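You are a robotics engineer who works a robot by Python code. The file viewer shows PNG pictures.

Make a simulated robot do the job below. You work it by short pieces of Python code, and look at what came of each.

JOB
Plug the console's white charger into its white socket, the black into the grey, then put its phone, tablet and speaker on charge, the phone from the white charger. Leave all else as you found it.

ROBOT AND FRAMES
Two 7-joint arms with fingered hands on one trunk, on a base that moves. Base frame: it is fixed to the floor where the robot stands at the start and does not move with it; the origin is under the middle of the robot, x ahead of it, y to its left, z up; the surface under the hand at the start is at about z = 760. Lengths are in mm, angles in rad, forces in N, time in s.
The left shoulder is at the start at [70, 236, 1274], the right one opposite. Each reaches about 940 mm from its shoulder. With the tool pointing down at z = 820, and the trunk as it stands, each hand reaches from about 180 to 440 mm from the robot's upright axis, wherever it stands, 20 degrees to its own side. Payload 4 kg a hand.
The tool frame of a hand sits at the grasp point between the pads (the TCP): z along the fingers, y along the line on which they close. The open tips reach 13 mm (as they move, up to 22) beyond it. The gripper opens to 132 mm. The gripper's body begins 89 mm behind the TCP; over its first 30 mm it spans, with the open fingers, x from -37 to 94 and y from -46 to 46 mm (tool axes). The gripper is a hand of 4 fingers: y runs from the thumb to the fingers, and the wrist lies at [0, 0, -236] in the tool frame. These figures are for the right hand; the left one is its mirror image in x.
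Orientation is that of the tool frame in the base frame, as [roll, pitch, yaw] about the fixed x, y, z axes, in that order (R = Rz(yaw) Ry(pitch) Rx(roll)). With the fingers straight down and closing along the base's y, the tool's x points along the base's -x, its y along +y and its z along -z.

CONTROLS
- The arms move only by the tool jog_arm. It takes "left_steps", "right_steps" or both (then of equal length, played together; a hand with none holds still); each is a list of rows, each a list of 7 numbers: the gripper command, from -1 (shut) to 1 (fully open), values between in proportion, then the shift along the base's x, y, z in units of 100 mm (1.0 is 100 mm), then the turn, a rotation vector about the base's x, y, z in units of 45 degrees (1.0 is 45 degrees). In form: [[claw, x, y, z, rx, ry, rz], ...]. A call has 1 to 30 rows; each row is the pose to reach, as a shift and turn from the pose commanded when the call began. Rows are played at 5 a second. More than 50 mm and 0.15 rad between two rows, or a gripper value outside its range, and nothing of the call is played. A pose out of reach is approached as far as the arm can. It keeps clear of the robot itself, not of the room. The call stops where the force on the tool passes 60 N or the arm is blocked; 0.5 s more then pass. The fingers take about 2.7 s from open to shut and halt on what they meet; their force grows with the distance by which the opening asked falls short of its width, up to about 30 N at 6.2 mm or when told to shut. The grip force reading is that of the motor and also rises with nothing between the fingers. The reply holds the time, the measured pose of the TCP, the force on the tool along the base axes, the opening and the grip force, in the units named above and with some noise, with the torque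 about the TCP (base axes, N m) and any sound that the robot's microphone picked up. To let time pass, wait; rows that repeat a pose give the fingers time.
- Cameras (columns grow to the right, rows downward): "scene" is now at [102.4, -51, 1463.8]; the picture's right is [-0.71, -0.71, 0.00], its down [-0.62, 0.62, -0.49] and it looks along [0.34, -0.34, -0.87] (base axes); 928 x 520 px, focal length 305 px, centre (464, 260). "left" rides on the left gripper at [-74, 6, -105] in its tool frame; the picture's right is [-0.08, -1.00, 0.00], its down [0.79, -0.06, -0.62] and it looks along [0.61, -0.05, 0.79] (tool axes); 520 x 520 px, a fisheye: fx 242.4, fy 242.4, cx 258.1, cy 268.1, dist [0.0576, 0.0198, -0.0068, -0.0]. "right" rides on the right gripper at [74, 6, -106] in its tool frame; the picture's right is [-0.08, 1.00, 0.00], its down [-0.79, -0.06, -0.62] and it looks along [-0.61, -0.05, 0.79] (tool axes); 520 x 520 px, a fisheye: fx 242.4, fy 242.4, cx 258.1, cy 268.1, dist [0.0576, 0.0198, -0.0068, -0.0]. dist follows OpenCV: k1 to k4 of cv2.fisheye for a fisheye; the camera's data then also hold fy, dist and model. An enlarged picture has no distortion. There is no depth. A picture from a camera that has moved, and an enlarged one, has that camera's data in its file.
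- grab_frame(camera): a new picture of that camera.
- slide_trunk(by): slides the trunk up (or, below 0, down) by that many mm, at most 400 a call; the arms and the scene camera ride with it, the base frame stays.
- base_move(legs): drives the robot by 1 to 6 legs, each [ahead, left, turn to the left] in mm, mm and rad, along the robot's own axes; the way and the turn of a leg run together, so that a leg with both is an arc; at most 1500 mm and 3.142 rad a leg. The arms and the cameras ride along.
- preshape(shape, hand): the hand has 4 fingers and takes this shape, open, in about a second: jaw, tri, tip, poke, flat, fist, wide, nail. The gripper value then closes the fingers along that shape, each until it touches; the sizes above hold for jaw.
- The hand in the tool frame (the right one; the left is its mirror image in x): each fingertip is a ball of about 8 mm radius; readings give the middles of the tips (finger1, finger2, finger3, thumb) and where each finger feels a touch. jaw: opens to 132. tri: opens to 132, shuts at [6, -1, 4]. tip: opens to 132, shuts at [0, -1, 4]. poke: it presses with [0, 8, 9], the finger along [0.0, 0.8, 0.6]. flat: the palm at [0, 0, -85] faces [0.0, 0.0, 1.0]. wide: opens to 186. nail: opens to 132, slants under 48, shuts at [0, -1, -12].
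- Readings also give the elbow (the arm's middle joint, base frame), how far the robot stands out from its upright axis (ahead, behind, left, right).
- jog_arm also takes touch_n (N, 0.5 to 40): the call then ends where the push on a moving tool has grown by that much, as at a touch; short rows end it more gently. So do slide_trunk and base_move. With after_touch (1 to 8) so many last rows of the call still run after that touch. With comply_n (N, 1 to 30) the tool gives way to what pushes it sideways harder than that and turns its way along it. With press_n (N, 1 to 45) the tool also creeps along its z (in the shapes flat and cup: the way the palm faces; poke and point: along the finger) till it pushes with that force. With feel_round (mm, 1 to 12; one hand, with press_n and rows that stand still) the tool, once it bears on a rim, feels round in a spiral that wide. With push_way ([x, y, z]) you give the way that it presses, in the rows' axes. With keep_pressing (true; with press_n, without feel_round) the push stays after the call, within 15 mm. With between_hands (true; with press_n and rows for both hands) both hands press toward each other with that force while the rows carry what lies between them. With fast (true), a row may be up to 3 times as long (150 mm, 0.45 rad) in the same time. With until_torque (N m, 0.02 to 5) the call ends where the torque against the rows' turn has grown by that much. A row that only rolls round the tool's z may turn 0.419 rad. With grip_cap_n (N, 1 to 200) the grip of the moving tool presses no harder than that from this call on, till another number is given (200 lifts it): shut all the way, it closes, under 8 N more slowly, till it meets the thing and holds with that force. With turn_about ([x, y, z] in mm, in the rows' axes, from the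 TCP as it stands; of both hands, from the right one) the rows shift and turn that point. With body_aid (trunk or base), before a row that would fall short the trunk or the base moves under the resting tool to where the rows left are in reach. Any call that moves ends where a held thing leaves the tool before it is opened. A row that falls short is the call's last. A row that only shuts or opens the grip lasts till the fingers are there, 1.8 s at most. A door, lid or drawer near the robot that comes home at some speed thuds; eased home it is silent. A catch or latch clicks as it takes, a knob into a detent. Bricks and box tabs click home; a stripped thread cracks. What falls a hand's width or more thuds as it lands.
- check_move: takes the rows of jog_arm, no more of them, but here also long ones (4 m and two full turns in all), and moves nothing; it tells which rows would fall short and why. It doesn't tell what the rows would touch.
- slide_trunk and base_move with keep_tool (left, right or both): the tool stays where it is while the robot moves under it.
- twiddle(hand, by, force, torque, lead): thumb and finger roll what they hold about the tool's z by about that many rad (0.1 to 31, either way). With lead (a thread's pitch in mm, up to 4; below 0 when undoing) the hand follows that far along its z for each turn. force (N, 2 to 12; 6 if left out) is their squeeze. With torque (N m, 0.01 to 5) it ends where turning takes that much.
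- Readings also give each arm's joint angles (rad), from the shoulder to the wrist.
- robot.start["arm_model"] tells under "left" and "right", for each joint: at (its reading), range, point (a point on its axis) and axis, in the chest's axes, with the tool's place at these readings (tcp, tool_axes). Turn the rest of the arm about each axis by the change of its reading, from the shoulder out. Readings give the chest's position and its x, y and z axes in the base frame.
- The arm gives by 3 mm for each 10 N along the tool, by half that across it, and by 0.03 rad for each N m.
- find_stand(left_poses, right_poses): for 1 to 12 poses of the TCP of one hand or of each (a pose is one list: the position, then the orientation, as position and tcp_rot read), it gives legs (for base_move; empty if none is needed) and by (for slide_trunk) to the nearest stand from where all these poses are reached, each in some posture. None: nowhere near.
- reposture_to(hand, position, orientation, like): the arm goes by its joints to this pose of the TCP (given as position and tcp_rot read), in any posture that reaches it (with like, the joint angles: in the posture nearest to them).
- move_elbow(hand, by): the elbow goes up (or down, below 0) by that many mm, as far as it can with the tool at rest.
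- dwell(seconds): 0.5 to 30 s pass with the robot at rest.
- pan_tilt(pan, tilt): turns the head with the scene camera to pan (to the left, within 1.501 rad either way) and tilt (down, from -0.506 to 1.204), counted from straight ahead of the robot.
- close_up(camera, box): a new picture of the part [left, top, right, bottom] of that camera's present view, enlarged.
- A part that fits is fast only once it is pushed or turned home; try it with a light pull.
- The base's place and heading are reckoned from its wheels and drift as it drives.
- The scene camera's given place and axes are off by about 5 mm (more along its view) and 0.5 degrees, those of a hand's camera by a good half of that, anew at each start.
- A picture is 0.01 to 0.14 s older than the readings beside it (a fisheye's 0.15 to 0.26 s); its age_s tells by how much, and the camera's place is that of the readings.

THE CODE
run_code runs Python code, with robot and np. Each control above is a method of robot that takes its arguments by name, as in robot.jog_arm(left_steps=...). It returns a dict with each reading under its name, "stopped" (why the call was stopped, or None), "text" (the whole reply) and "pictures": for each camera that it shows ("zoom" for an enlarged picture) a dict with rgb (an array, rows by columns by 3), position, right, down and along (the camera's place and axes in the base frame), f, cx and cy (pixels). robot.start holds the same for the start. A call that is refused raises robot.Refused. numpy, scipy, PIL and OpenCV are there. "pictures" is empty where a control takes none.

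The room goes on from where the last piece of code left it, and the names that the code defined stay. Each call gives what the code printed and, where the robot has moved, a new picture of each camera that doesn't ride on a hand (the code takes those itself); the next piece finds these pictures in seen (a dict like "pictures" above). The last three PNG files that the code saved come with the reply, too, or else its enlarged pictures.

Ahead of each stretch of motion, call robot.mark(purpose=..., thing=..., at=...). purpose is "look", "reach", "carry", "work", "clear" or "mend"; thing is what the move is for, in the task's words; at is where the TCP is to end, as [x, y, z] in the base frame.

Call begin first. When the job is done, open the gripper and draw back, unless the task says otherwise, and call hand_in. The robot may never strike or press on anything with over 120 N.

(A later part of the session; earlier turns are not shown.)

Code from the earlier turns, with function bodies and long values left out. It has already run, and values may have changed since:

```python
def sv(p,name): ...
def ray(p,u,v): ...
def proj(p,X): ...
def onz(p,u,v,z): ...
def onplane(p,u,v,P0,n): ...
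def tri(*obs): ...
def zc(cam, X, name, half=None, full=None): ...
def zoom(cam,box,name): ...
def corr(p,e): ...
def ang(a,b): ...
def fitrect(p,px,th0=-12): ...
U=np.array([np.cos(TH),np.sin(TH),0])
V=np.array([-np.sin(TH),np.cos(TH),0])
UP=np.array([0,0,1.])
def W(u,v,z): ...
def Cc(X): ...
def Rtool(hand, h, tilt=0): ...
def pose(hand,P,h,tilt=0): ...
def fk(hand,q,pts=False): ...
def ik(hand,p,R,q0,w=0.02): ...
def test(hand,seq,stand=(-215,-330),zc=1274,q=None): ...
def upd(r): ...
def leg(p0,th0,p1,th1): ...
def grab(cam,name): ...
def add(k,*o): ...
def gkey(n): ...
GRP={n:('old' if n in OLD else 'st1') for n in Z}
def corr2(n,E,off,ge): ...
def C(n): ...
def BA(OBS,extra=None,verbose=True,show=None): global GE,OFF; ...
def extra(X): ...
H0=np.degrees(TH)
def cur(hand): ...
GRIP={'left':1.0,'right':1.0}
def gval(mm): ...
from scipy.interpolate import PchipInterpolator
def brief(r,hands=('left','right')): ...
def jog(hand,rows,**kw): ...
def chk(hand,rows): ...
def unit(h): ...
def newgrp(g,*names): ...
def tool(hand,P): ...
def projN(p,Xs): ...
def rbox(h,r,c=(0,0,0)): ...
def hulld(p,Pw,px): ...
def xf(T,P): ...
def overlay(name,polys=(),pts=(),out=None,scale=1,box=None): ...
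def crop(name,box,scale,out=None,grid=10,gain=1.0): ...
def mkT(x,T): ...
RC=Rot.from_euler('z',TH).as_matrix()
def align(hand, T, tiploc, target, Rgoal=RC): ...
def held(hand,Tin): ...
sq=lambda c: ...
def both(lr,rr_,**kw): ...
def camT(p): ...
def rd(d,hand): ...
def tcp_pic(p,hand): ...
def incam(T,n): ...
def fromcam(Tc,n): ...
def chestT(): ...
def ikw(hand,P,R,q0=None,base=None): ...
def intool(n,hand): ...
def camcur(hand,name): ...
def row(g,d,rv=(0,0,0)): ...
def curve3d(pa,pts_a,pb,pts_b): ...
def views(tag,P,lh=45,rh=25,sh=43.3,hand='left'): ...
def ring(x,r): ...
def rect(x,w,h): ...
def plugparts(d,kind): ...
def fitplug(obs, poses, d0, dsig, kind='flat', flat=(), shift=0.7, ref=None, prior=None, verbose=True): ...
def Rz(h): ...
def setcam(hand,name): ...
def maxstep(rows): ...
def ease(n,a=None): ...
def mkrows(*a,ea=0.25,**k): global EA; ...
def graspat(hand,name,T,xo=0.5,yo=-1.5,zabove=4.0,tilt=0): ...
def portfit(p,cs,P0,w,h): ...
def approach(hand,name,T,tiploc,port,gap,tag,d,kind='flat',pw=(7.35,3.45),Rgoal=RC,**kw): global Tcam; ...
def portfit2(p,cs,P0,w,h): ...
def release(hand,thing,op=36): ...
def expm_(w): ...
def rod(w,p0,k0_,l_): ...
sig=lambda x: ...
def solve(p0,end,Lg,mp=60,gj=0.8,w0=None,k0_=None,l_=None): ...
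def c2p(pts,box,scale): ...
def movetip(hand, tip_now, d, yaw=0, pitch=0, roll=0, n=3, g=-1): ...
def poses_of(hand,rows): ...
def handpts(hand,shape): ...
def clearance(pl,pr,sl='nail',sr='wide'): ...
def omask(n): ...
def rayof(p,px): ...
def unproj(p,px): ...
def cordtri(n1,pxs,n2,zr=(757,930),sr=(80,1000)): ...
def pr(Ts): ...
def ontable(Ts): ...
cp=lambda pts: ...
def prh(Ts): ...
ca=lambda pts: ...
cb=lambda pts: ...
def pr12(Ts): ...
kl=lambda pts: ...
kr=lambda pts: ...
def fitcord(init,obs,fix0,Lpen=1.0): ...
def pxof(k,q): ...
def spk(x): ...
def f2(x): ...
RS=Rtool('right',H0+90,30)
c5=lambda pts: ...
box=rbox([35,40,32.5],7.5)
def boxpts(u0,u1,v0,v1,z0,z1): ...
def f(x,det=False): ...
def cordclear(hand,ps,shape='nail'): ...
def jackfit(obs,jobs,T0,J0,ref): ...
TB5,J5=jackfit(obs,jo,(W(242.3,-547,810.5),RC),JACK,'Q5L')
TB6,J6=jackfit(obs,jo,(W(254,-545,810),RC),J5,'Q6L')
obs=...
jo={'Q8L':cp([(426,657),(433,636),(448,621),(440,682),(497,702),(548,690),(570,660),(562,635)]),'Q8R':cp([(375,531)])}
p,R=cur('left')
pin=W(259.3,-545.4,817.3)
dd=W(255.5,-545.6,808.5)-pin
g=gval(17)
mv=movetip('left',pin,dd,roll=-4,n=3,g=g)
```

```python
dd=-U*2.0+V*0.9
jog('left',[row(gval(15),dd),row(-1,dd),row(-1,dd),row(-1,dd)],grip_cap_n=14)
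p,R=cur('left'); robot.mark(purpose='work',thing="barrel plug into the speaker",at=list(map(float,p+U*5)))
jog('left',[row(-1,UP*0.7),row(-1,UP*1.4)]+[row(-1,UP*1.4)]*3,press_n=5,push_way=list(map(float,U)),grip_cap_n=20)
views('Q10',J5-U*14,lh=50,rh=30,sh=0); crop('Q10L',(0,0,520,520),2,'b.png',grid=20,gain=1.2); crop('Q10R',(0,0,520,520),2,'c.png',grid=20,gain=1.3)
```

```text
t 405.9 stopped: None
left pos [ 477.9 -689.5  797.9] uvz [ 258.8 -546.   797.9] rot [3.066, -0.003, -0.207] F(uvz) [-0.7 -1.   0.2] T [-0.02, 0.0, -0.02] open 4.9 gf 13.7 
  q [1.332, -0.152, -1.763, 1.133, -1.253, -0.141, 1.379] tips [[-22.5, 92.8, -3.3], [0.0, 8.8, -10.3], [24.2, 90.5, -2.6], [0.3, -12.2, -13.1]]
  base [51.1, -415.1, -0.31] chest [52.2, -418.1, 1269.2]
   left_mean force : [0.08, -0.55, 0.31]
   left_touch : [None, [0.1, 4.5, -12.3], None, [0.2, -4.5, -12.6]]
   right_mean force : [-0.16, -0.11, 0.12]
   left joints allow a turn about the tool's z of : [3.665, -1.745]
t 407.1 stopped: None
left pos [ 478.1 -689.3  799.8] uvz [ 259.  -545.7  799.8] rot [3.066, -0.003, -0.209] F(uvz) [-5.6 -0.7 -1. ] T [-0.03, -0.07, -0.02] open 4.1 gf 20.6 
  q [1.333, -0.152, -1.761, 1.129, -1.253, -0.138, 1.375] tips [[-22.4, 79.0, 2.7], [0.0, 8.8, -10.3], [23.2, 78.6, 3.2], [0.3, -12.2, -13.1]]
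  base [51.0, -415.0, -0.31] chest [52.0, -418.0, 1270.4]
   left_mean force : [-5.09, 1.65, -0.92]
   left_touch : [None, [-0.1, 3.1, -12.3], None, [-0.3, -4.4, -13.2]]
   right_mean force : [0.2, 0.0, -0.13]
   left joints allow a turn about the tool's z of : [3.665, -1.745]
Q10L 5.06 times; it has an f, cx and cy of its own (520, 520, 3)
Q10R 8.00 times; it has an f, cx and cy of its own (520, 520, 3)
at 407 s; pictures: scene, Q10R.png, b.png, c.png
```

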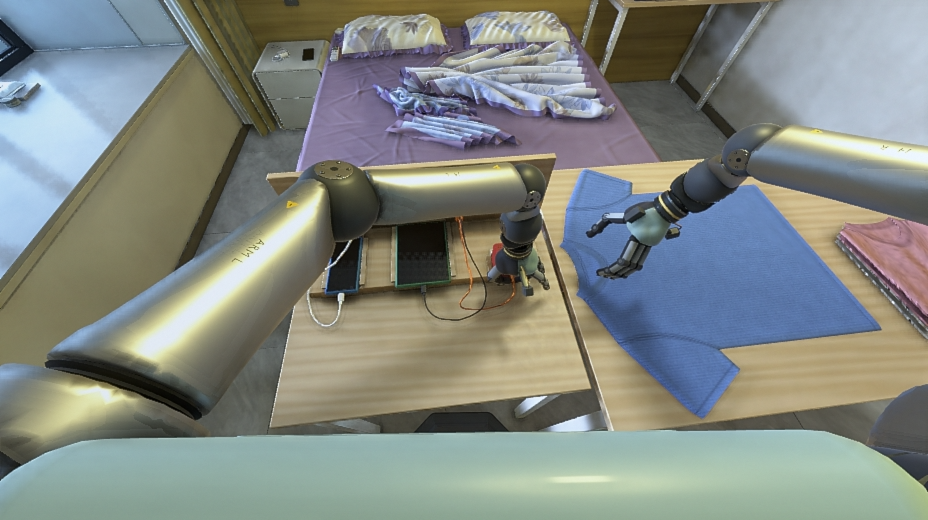

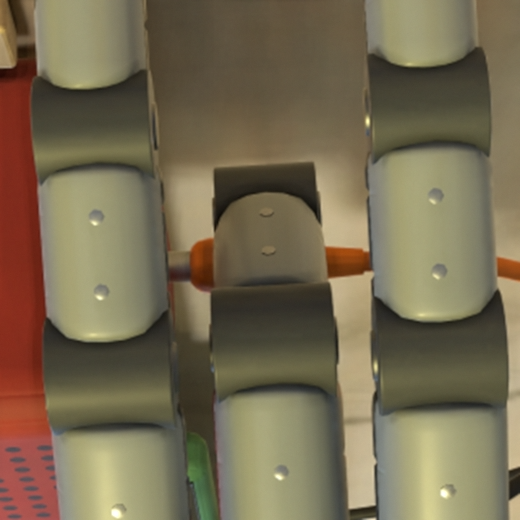

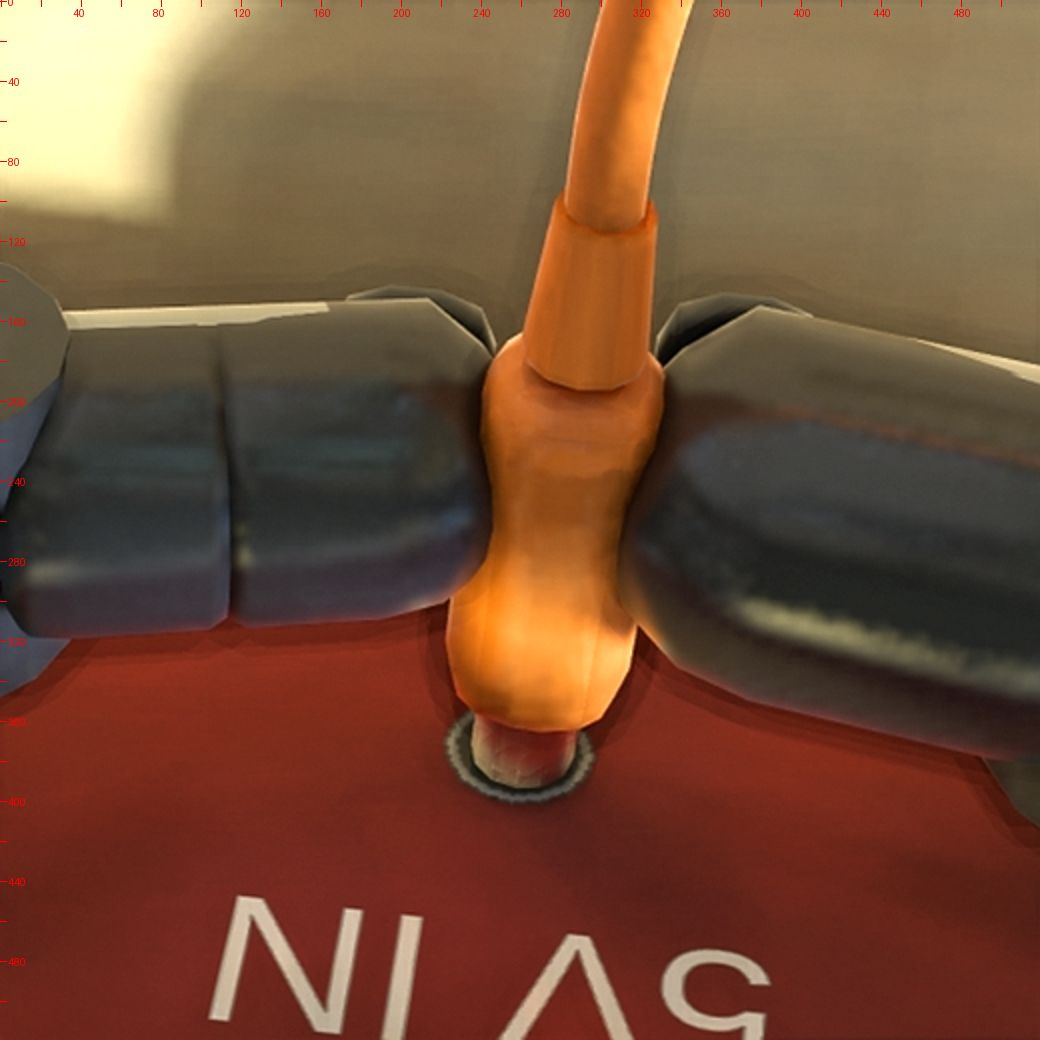

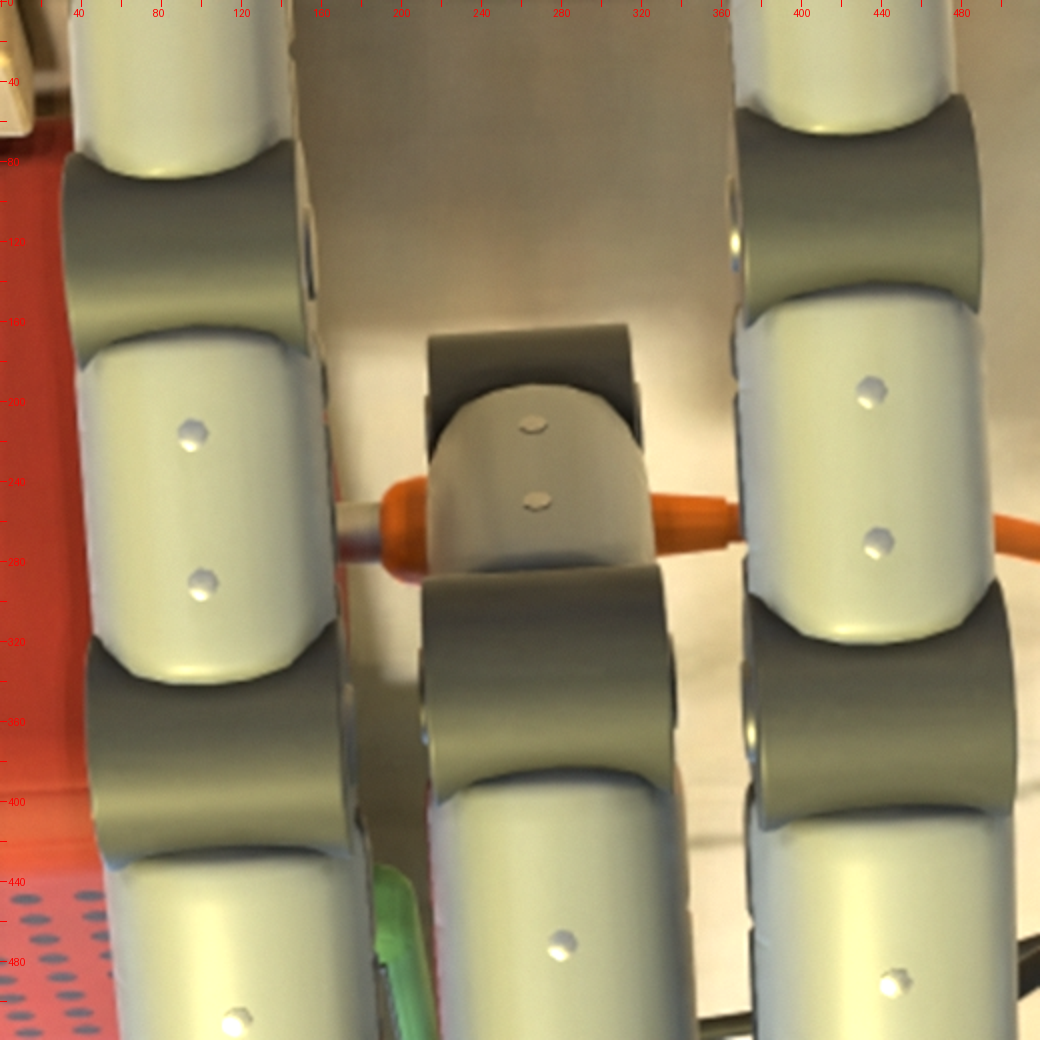

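```python
r=jog('left',[row(-1,-UP*0.4-V*0.4)]*9,press_n=14,push_way=list(map(float,U)),grip_cap_n=22)
views('Q11',J5-U*12,lh=50,rh=30,sh=0); crop('Q11L',(0,0,520,520),2,'b.png',grid=20,gain=1.2); crop('Q11R',(0,0,520,520),2,'c.png',grid=20,gain=1.3)
```

```text
t 409.2 stopped: None
left pos [ 482.8 -690.7  799.1] uvz [ 263.9 -546.1  799.1] rot [3.066, -0.002, -0.208] F(uvz) [-14.8   2.2  -0.1] T [-0.07, -0.14, 0.05] open 4.4 gf 22.3 
  q [1.335, -0.164, -1.765, 1.091, -1.25, -0.122, 1.347] tips [[-22.2, 78.0, 3.0], [-0.4, 9.2, -11.6], [23.4, 76.7, 2.6], [0.3, -12.2, -13.1]]
  base [51.0, -415.0, -0.31] chest [51.2, -417.8, 1270.3]
   left_mean force : [-10.5, 3.38, -0.04]
   left_touch : [None, [-0.4, 3.7, -12.5], None, [-0.2, -5.1, -13.2]]
   right_mean force : [0.15, -0.06, 0.12]
   left joints allow a turn about the tool's z of : [3.491, -1.745]
   heard : snap
Q11L 5.07 times; it has an f, cx and cy of its own (520, 520, 3)
Q11R 8.00 times; it has an f, cx and cy of its own (520, 520, 3)
at 409 s; pictures: scene, Q11R.png, b.png, c.png
```

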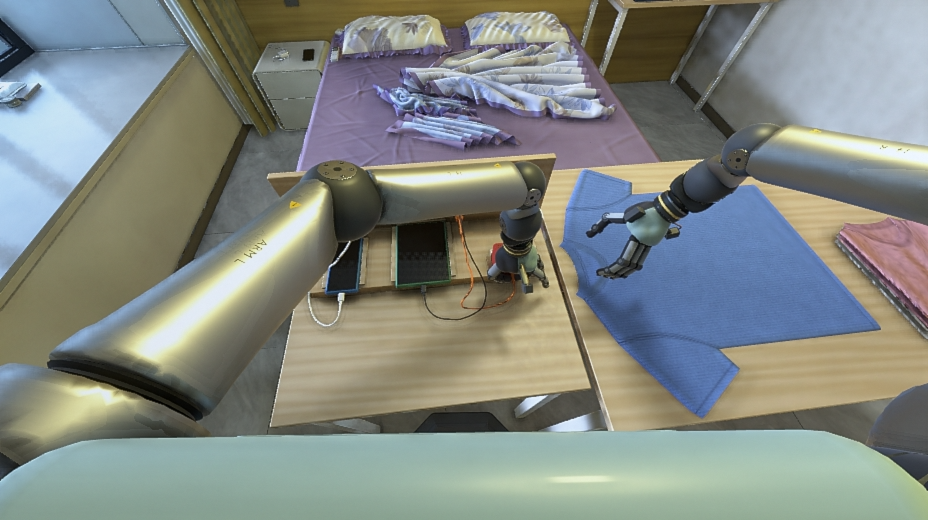

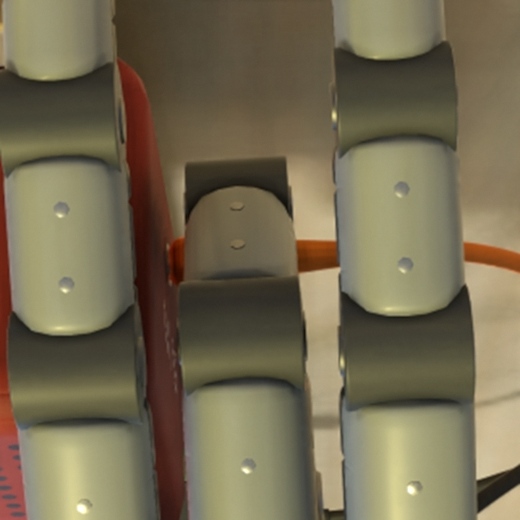

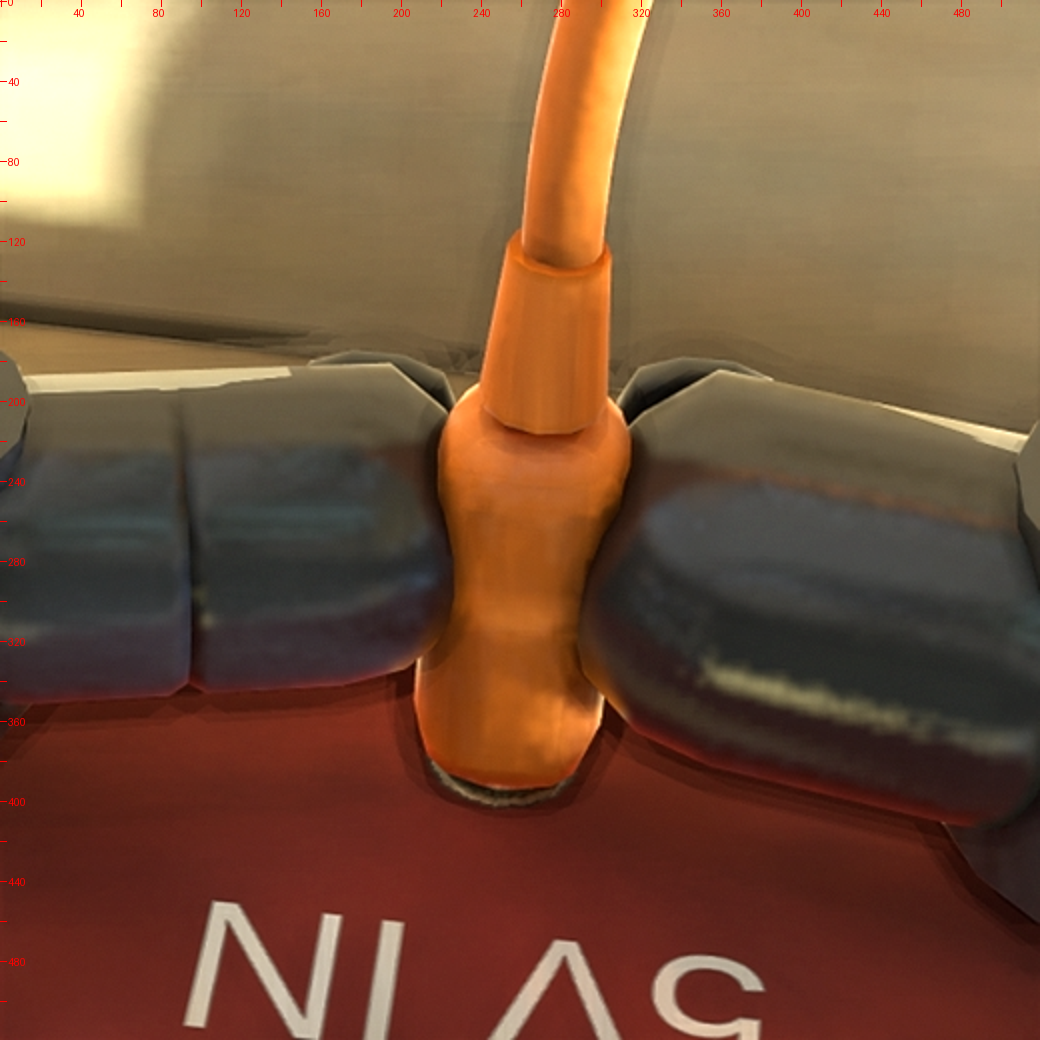

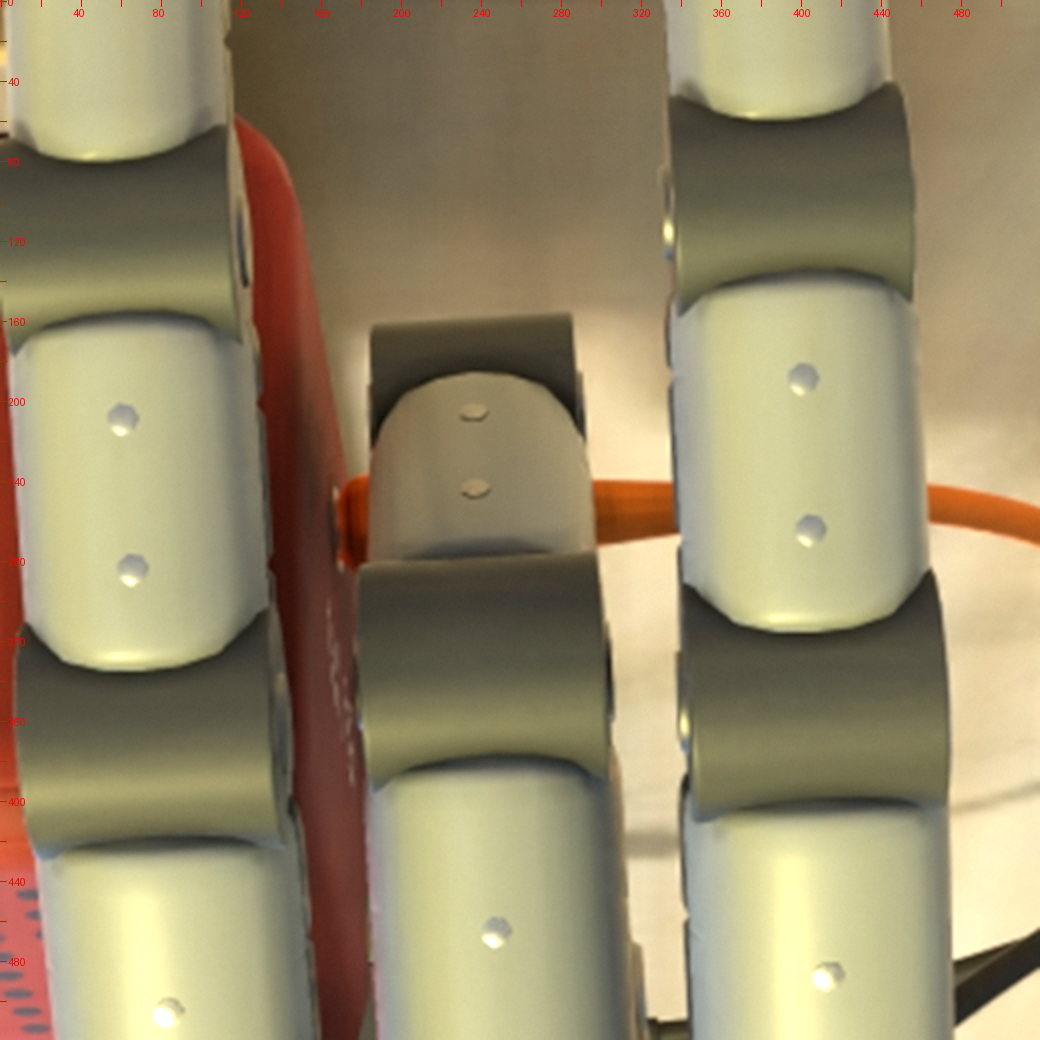

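```python
p,R=cur('left'); robot.mark(purpose='clear',thing="speaker's barrel plug",at=list(map(float,p-U*22+UP*48-V*8)))
g=gval(24)
rows=[row(-1,-U*2.2),row(gval(14),-U*3),row(g,-U*3.2),row(g,-U*4),row(g,-U*8+UP*12-V*1),row(g,-U*14+UP*30-V*4),row(g,-U*22+UP*48-V*8),row(g,-U*22+UP*48-V*8)]
jog('left',rows,grip_cap_n=200)
views('Q12',J5-U*12,lh=50,rh=30,sh=0); crop('Q12L',(0,0,520,520),2,'b.png',grid=20,gain=1.2); crop('Q12R',(0,0,520,520),2,'c.png',grid=20,gain=1.3); grab('left','lf')
```

```text
t 412.2 stopped: None
left pos [ 466.4 -696.3  849.8] uvz [ 249.  -555.   849.8] rot [3.066, -0.006, -0.205] F(uvz) [-0.  -0.3  0.2] T [-0.04, 0.03, 0.01] open 24.4 gf 0.1 
  q [1.435, -0.159, -1.742, 1.227, -1.306, -0.077, 1.485] tips [[-22.7, 102.4, -11.6], [0.1, 19.4, -11.3], [23.5, 102.6, -11.9], [-0.5, -21.8, -12.3]]
  base [51.0, -415.1, -0.31] chest [52.0, -418.1, 1270.5]
   left joints allow a turn about the tool's z of : [3.665, -1.571]
Q12L 5.00 times; it has an f, cx and cy of its own (520, 520, 3)
Q12R 8.00 times; it has an f, cx and cy of its own (520, 520, 3)
at 412 s; pictures: scene, b.png, c.png, lf.png
```

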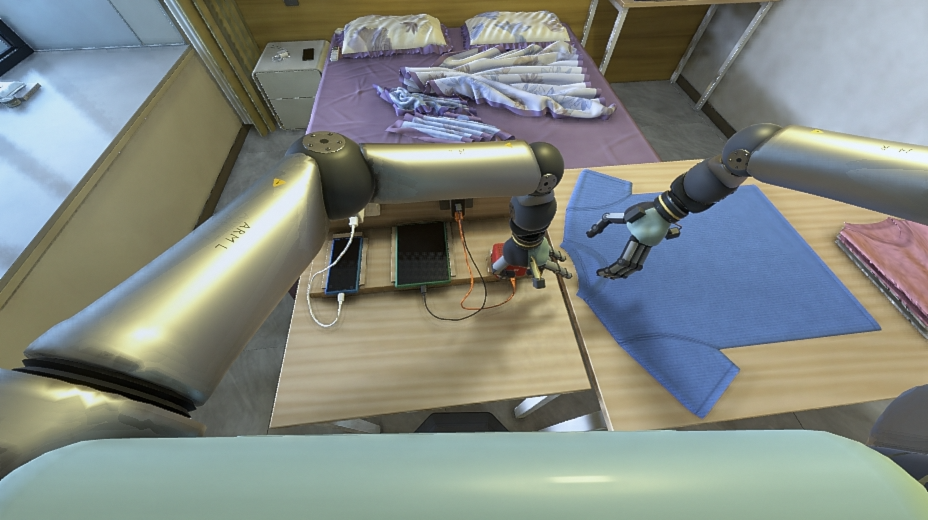

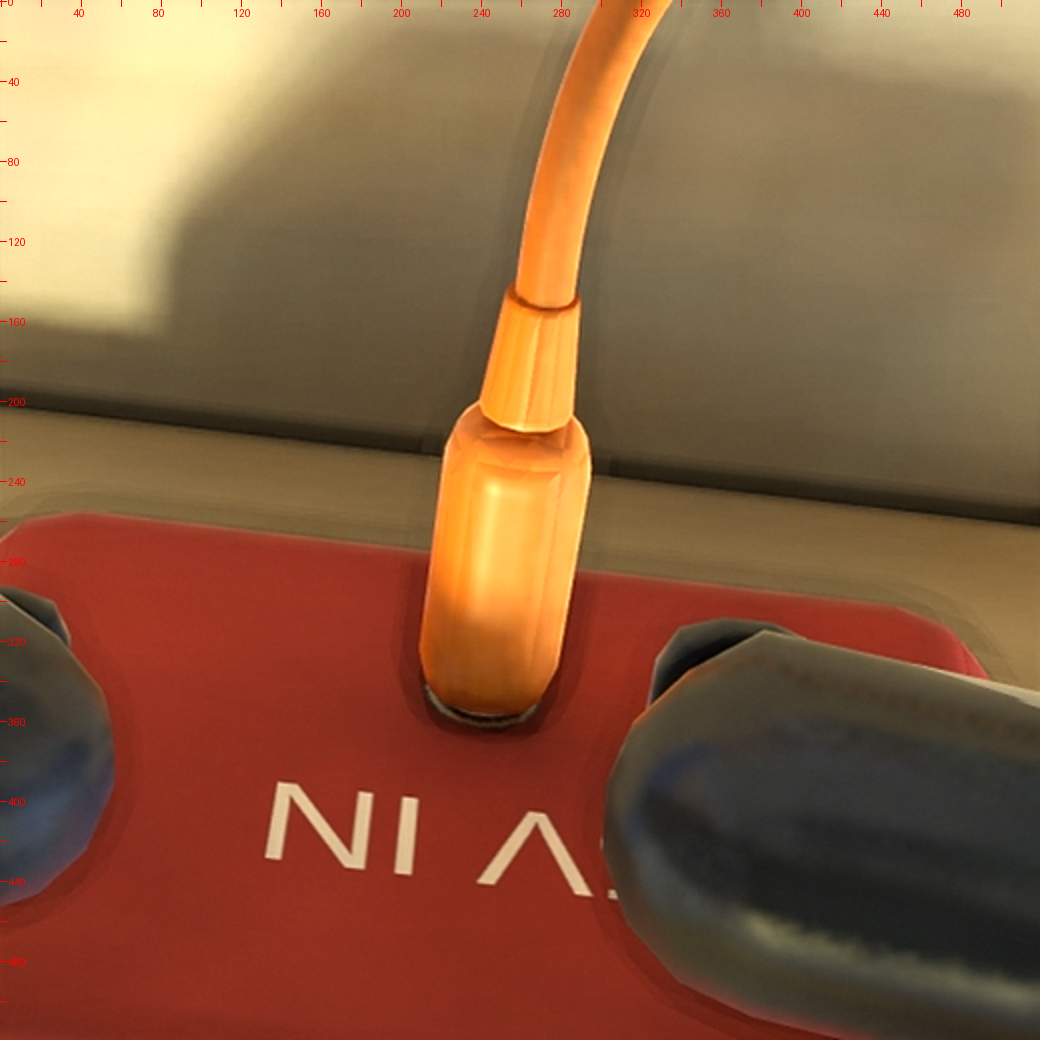

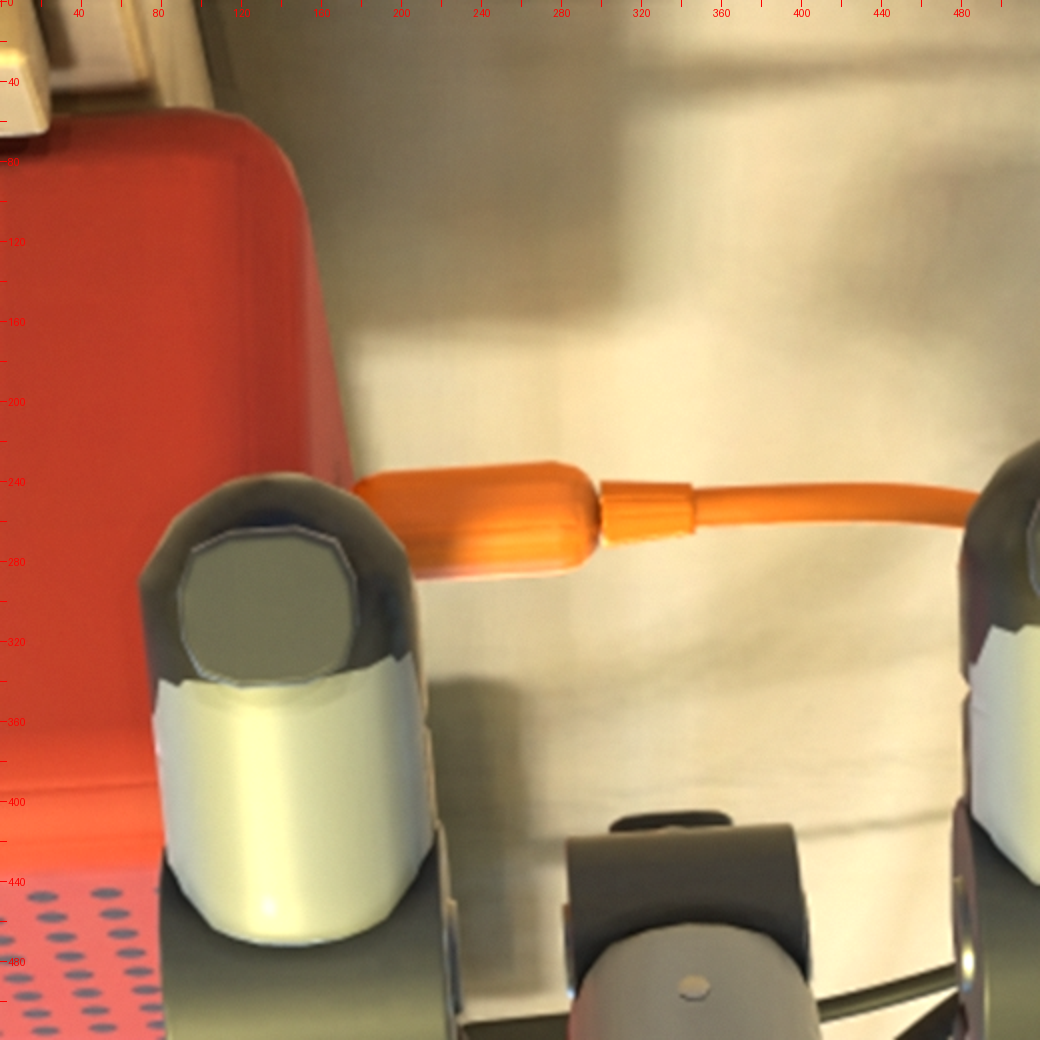

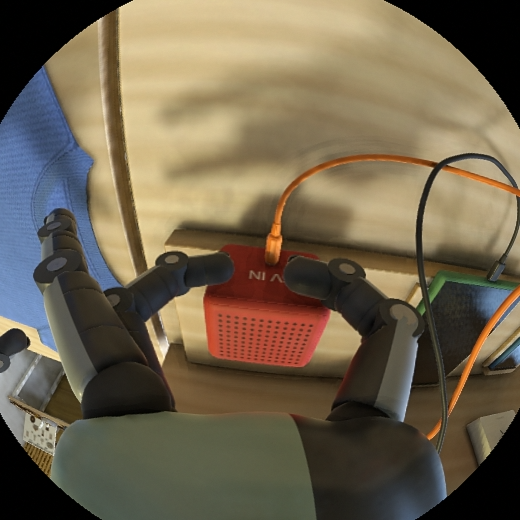

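```python
PGT2=W(313,-560,837.3); PPRE2=PGT2-RS[:,2]*45
PL=W(140,-330,990)
lr=mkrows('left',PL,Rtool('left',H0-10),via=[W(225,-548,920),W(180,-470,975)],g=gval(70),n=16,gspan=(0.4,1))
rr_=mkrows('right',PPRE2,RS,via=[W(300,-665,897)],g=gval(92),n=14)
rr2=[row(GRIP['right'],[0,0,0])]*8+rr_; lr2=lr+[lr[-1]]*(len(rr2)-len(lr))
print(maxstep(lr2),maxstep(rr2)); print(clearance(poses_of('left',lr2),poses_of('right',rr2))); print(cordclear('left',poses_of('left',lr)))
print(robot.check_move(left_steps=lr2,right_steps=rr2)['text'][:100])
```

```text
(np.float64(30.1882961172846), 0.016043395313403392) (np.float64(15.880517769564598), 0.0003949048807764178)
[ 80.  73.  65.  60.  63.  78. 103. 131. 151. 167. 181. 195. 206. 211. 209. 201. 190. 179. 170. 164. 160. 159.]
[ 40.  49.  63.  80.  96. 106. 115. 125. 134. 140. 148. 157. 164. 163. 162. 162.]
every row is in reach
left fingertips at the last pose, as now bent (base frame): [[346.0, -539.0, 1
at 412 s; pictures: scene
```

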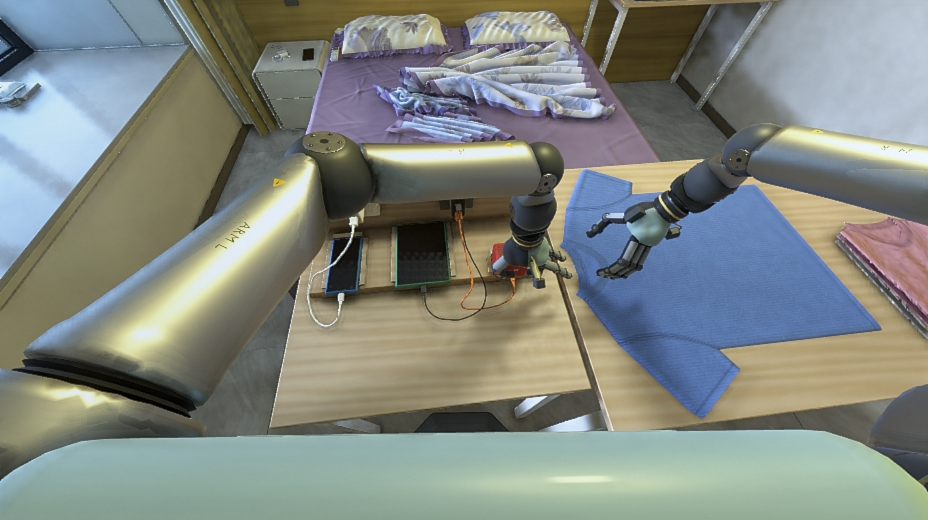

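```python
robot.mark(purpose='reach',thing='speaker',at=list(map(float,PGT2)))
both(lr2+[lr2[-1]],rr2+[rr2[-1]])
grab('right','R1R'); GRP['R1R']='gR1'
Tt=(W(312,-545.6,820),RC); overlay('R1R',[xf(Tt,box)],[PGT2],out='a.png',scale=2)
zoom('scene',[400,195,560,330],'R1S'); GRP['R1S']='gR1'
```

```text
t 416.9 stopped: None
left pos [ 405.3 -450.6  987.4] uvz [ 138.5 -327.2  987.4] rot [3.137, 0.002, -0.385] F(uvz) [ 0.6 -0.3  0.1] T [-0.02, 0.0, -0.02] open 69.8 gf 0.0 
  q [1.977, 0.401, -1.866, 2.342, -1.213, 0.176, 1.838] tips [[-22.7, 102.4, -11.6], [0.2, 43.0, 4.4], [23.5, 101.9, -13.0], [0.0, -44.4, 2.1]]
right pos [ 523.1 -734.9  875.7] uvz [ 312.4 -581.1  875.7] rot [-3.139, 0.523, -1.774] F(uvz) [ 0.1  0.3 -0.1] T [0.0, 0.04, -0.01] open 87.6 gf 0.1 
  q [1.634, 0.785, -2.046, 1.609, -0.766, 0.408, -0.771] tips [[22.9, 53.2, 4.8], [0.6, 54.5, 5.1], [-23.1, 54.4, 4.4], [-0.2, -54.8, 2.4]]
  base [51.1, -415.1, -0.31] chest [54.2, -416.6, 1268.9]
   left joints allow a turn about the tool's z of : [4.887, -1.047]
   right joints allow a turn about the tool's z of : [4.014, -2.443]
R1S 3.85 times; it has an f, cx and cy of its own (520, 928, 3)
at 417 s; pictures: scene, R1R.png, a.png, R1S.png
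```

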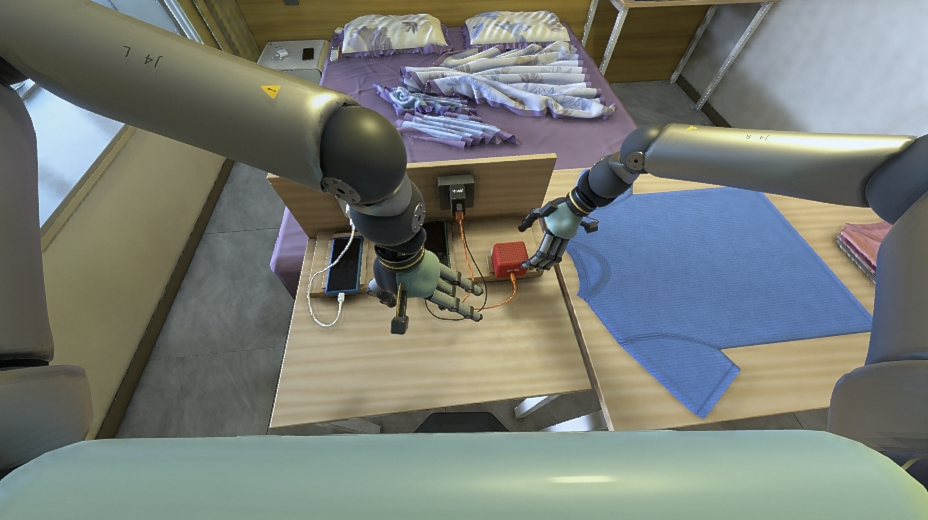

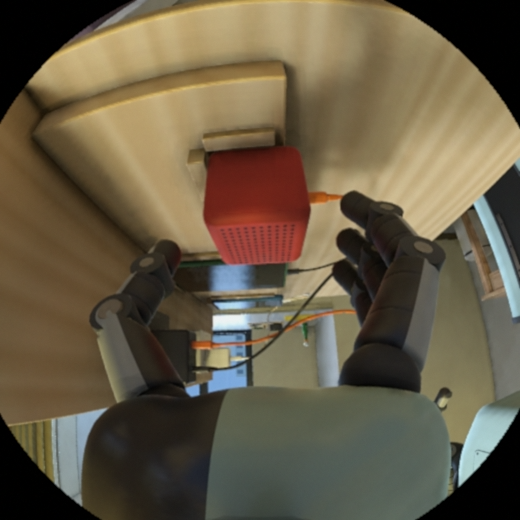

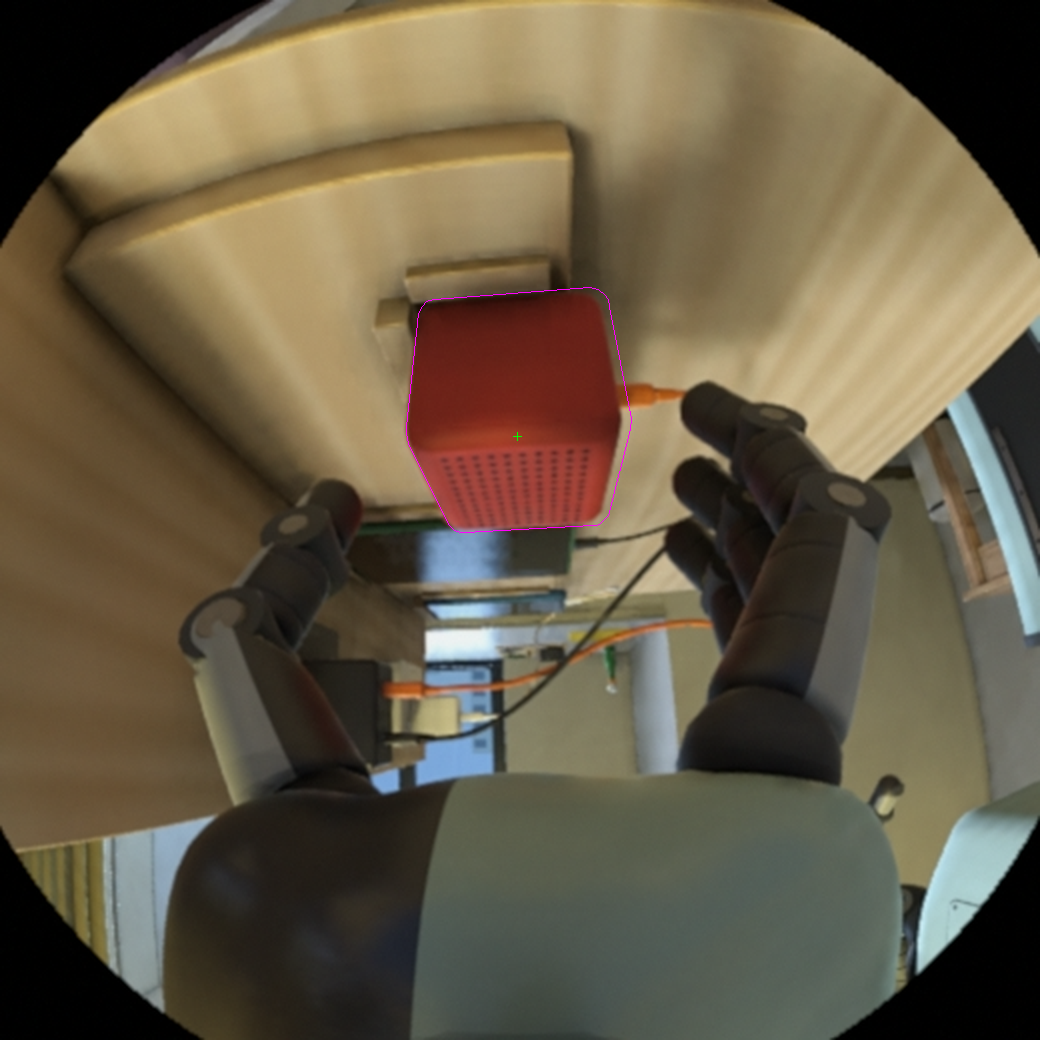

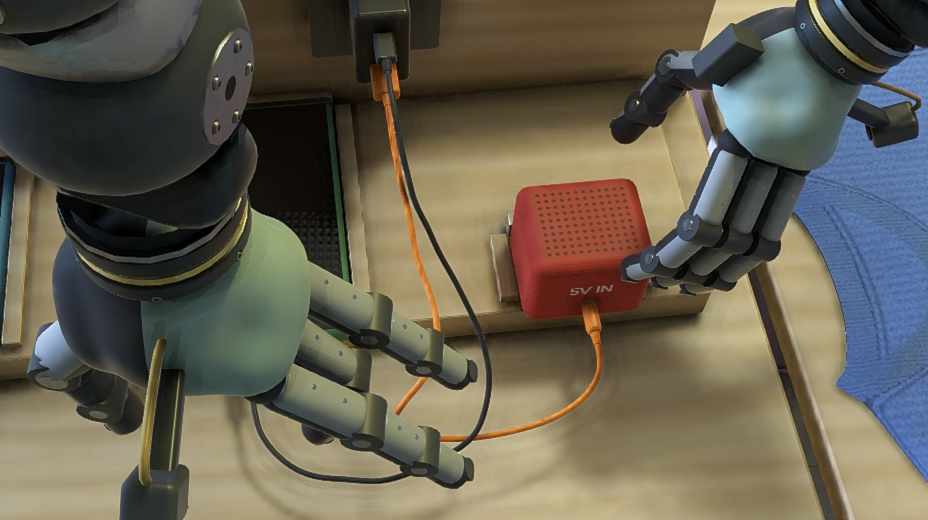

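```python
setcam('right','R1R'); p,R=cur('right'); PGT2=W(314,-559.8,837.3)
rows=mkrows('right',PGT2,RS,g=gval(88),n=6)
jog('right',rows+[rows[-1]],touch_n=6)
jog('right',[row(gval(76),[0,0,0]),row(gval(55),[0,0,0]),row(gval(55),[0,0,0])],grip_cap_n=20)
PGB=cur('right'); grab('right','R2R'); crop('R2R',(100,0,420,320),3,'a.png',grid=10,gain=1.3)
```

```text
t 419.1 stopped: None
right pos [ 530.  -716.2  839.1] uvz [ 315.3 -561.3  839.1] rot [-3.139, 0.523, -1.774] F(uvz) [ 0.1 -0.7 -1.1] T [-0.02, 0.03, -0.01] open 88.9 gf 0.1 
  q [1.548, 0.721, -2.042, 1.553, -0.712, 0.37, -0.771] tips [[22.7, 52.1, 4.7], [0.0, 52.3, 5.2], [-22.1, 51.5, 4.8], [-0.2, -54.8, 2.4]]
  base [51.1, -415.1, -0.31] chest [54.3, -416.5, 1268.9]
   right joints allow a turn about the tool's z of : [4.014, -2.443]
t 421.3 stopped: None
right pos [ 528.1 -715.   837.2] uvz [ 313.2 -560.6  837.2] rot [-3.139, 0.525, -1.774] F(uvz) [-3.5  0.8  0. ] T [-0.01, -0.01, -0.05] open 64.1 gf 20.0 
  q [1.548, 0.723, -2.042, 1.557, -0.714, 0.368, -0.771] tips [[24.0, 40.9, 5.2], [0.0, 40.9, 5.3], [-22.6, 41.1, 4.4], [-1.0, -40.8, 3.3]]
  base [51.0, -415.1, -0.31] chest [53.7, -416.3, 1268.9]
   left_mean force : [-0.04, -0.06, 0.03]
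   right_mean force : [-1.4, 0.51, 0.03]
   right_touch : [[24.1, 35.5, 4.8], [-0.5, 36.5, 5.2], [-22.7, 35.6, 5.0], [0.2, -33.8, 2.6]]
   right joints allow a turn about the tool's z of : [4.014, -2.443]
at 421 s; pictures: scene, R2R.png, a.png
```

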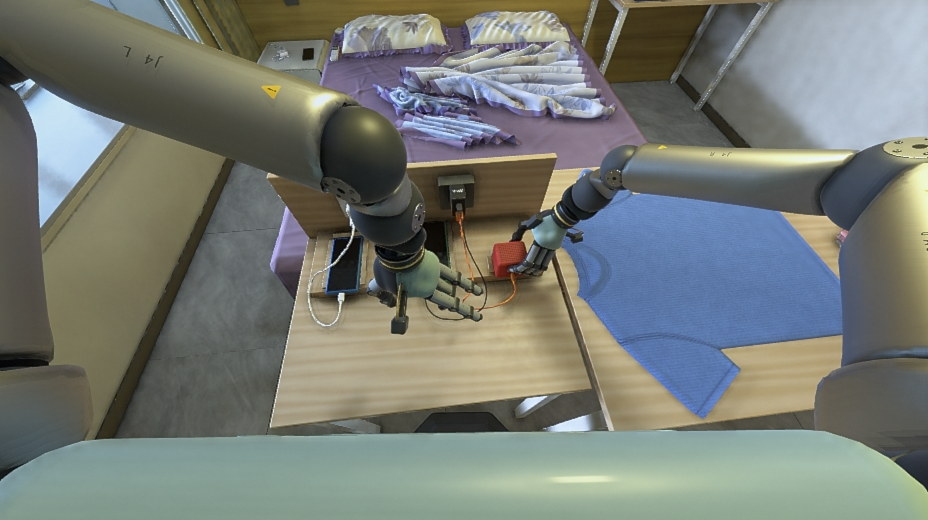

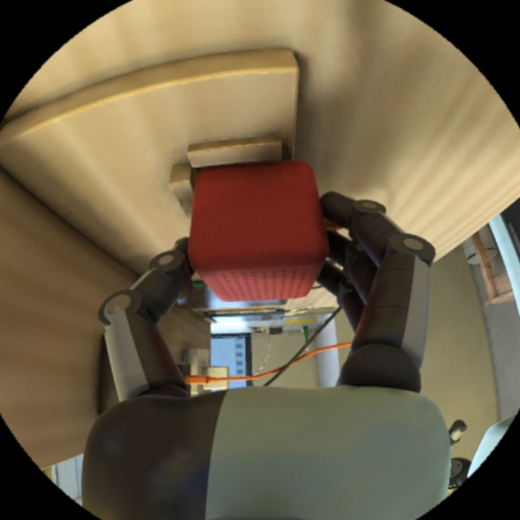

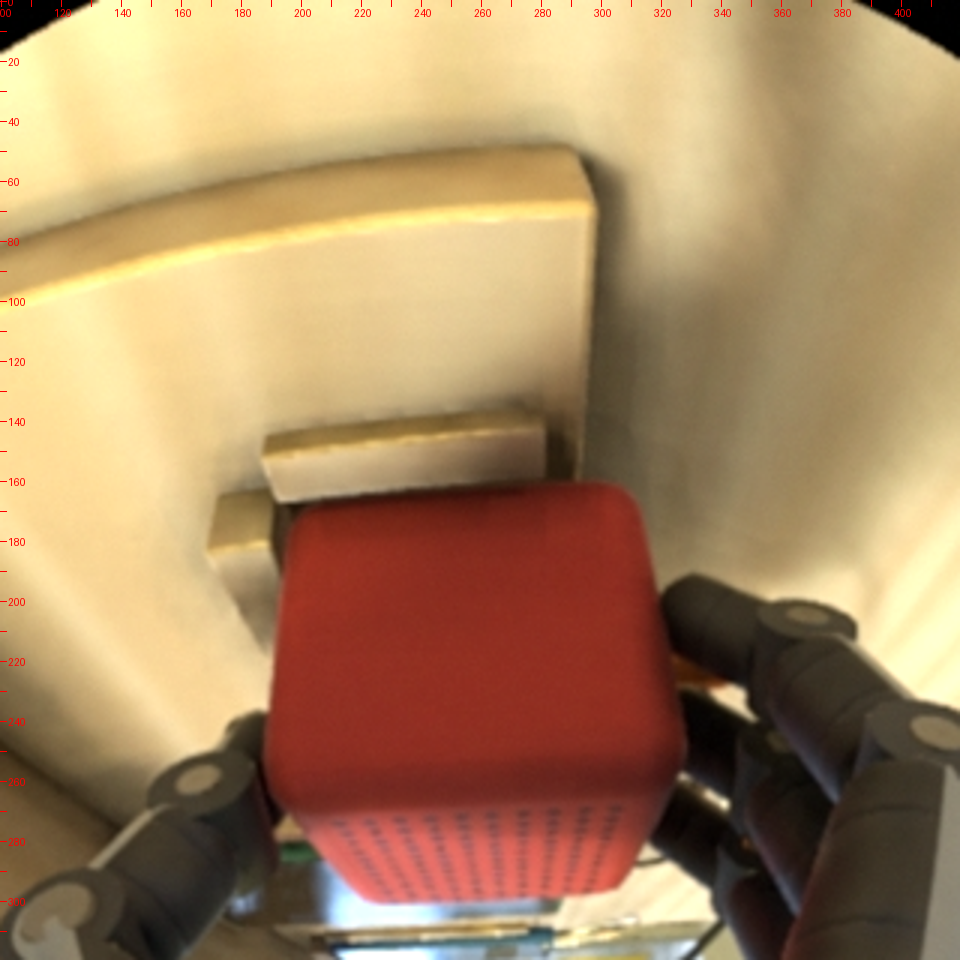

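```python
p,R=cur('right'); g=GRIP['right']
dB_=U*73.5+V*87.5
robot.mark(purpose='carry',thing='speaker, back to its place',at=list(map(float,p+dB_)))
up=[row(g,-U*1.5+UP*2),row(g,-U*2.5+UP*8),row(g,-U*3+UP*17),row(g,-U*2+UP*25)]
via=np.array([-U*2+UP*25,U*10+V*4+UP*29,U*40+V*20+UP*29,U*66+V*55+UP*28,U*73+V*82+UP*26,dB_+UP*22])
sk=np.r_[0,np.cumsum(np.linalg.norm(np.diff(via,axis=0),axis=1))]; path=PchipInterpolator(sk/sk[-1],via)
rows=up+[row(g,path(s_)) for s_ in (0.06,0.15,0.27,0.4,0.53,0.66,0.77,0.87,0.94,0.98,1)]+[row(g,dB_+UP*15),row(g,dB_+UP*10),row(g,dB_+UP*10)]
print(maxstep(rows))
jog('right',rows)
grab('right','R3R'); crop('R3R',(100,0,420,320),3,'a.png',grid=10,gain=1.3); zoom('scene',[400,195,560,330],'R3S')
```

```text
(np.float64(16.955846739517668), 0.0)
t 425.2 stopped: None
right pos [ 618.7 -645.4  846.2] uvz [ 387.5 -473.8  846.2] rot [-3.141, 0.521, -1.774] F(uvz) [-0.4  0.8 -3.7] T [-0.07, 0.01, -0.03] open 63.8 gf 19.6 
  q [1.517, 0.421, -1.974, 1.253, -0.757, 0.443, -0.709] tips [[24.0, 40.9, 5.2], [0.0, 40.9, 5.3], [-22.6, 41.1, 4.4], [-1.0, -40.8, 3.3]]
  base [51.1, -415.1, -0.31] chest [54.0, -416.2, 1269.1]
   right_touch : [[22.8, 35.2, 5.1], [-0.2, 34.8, 5.6], [-23.4, 35.0, 4.6], [0.3, -35.5, 3.5]]
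   right joints allow a turn about the tool's z of : [4.189, -2.618]
R3S 3.85 times; it has an f, cx and cy of its own (520, 928, 3)
at 425 s; pictures: scene, R3R.png, a.png, R3S.png
```

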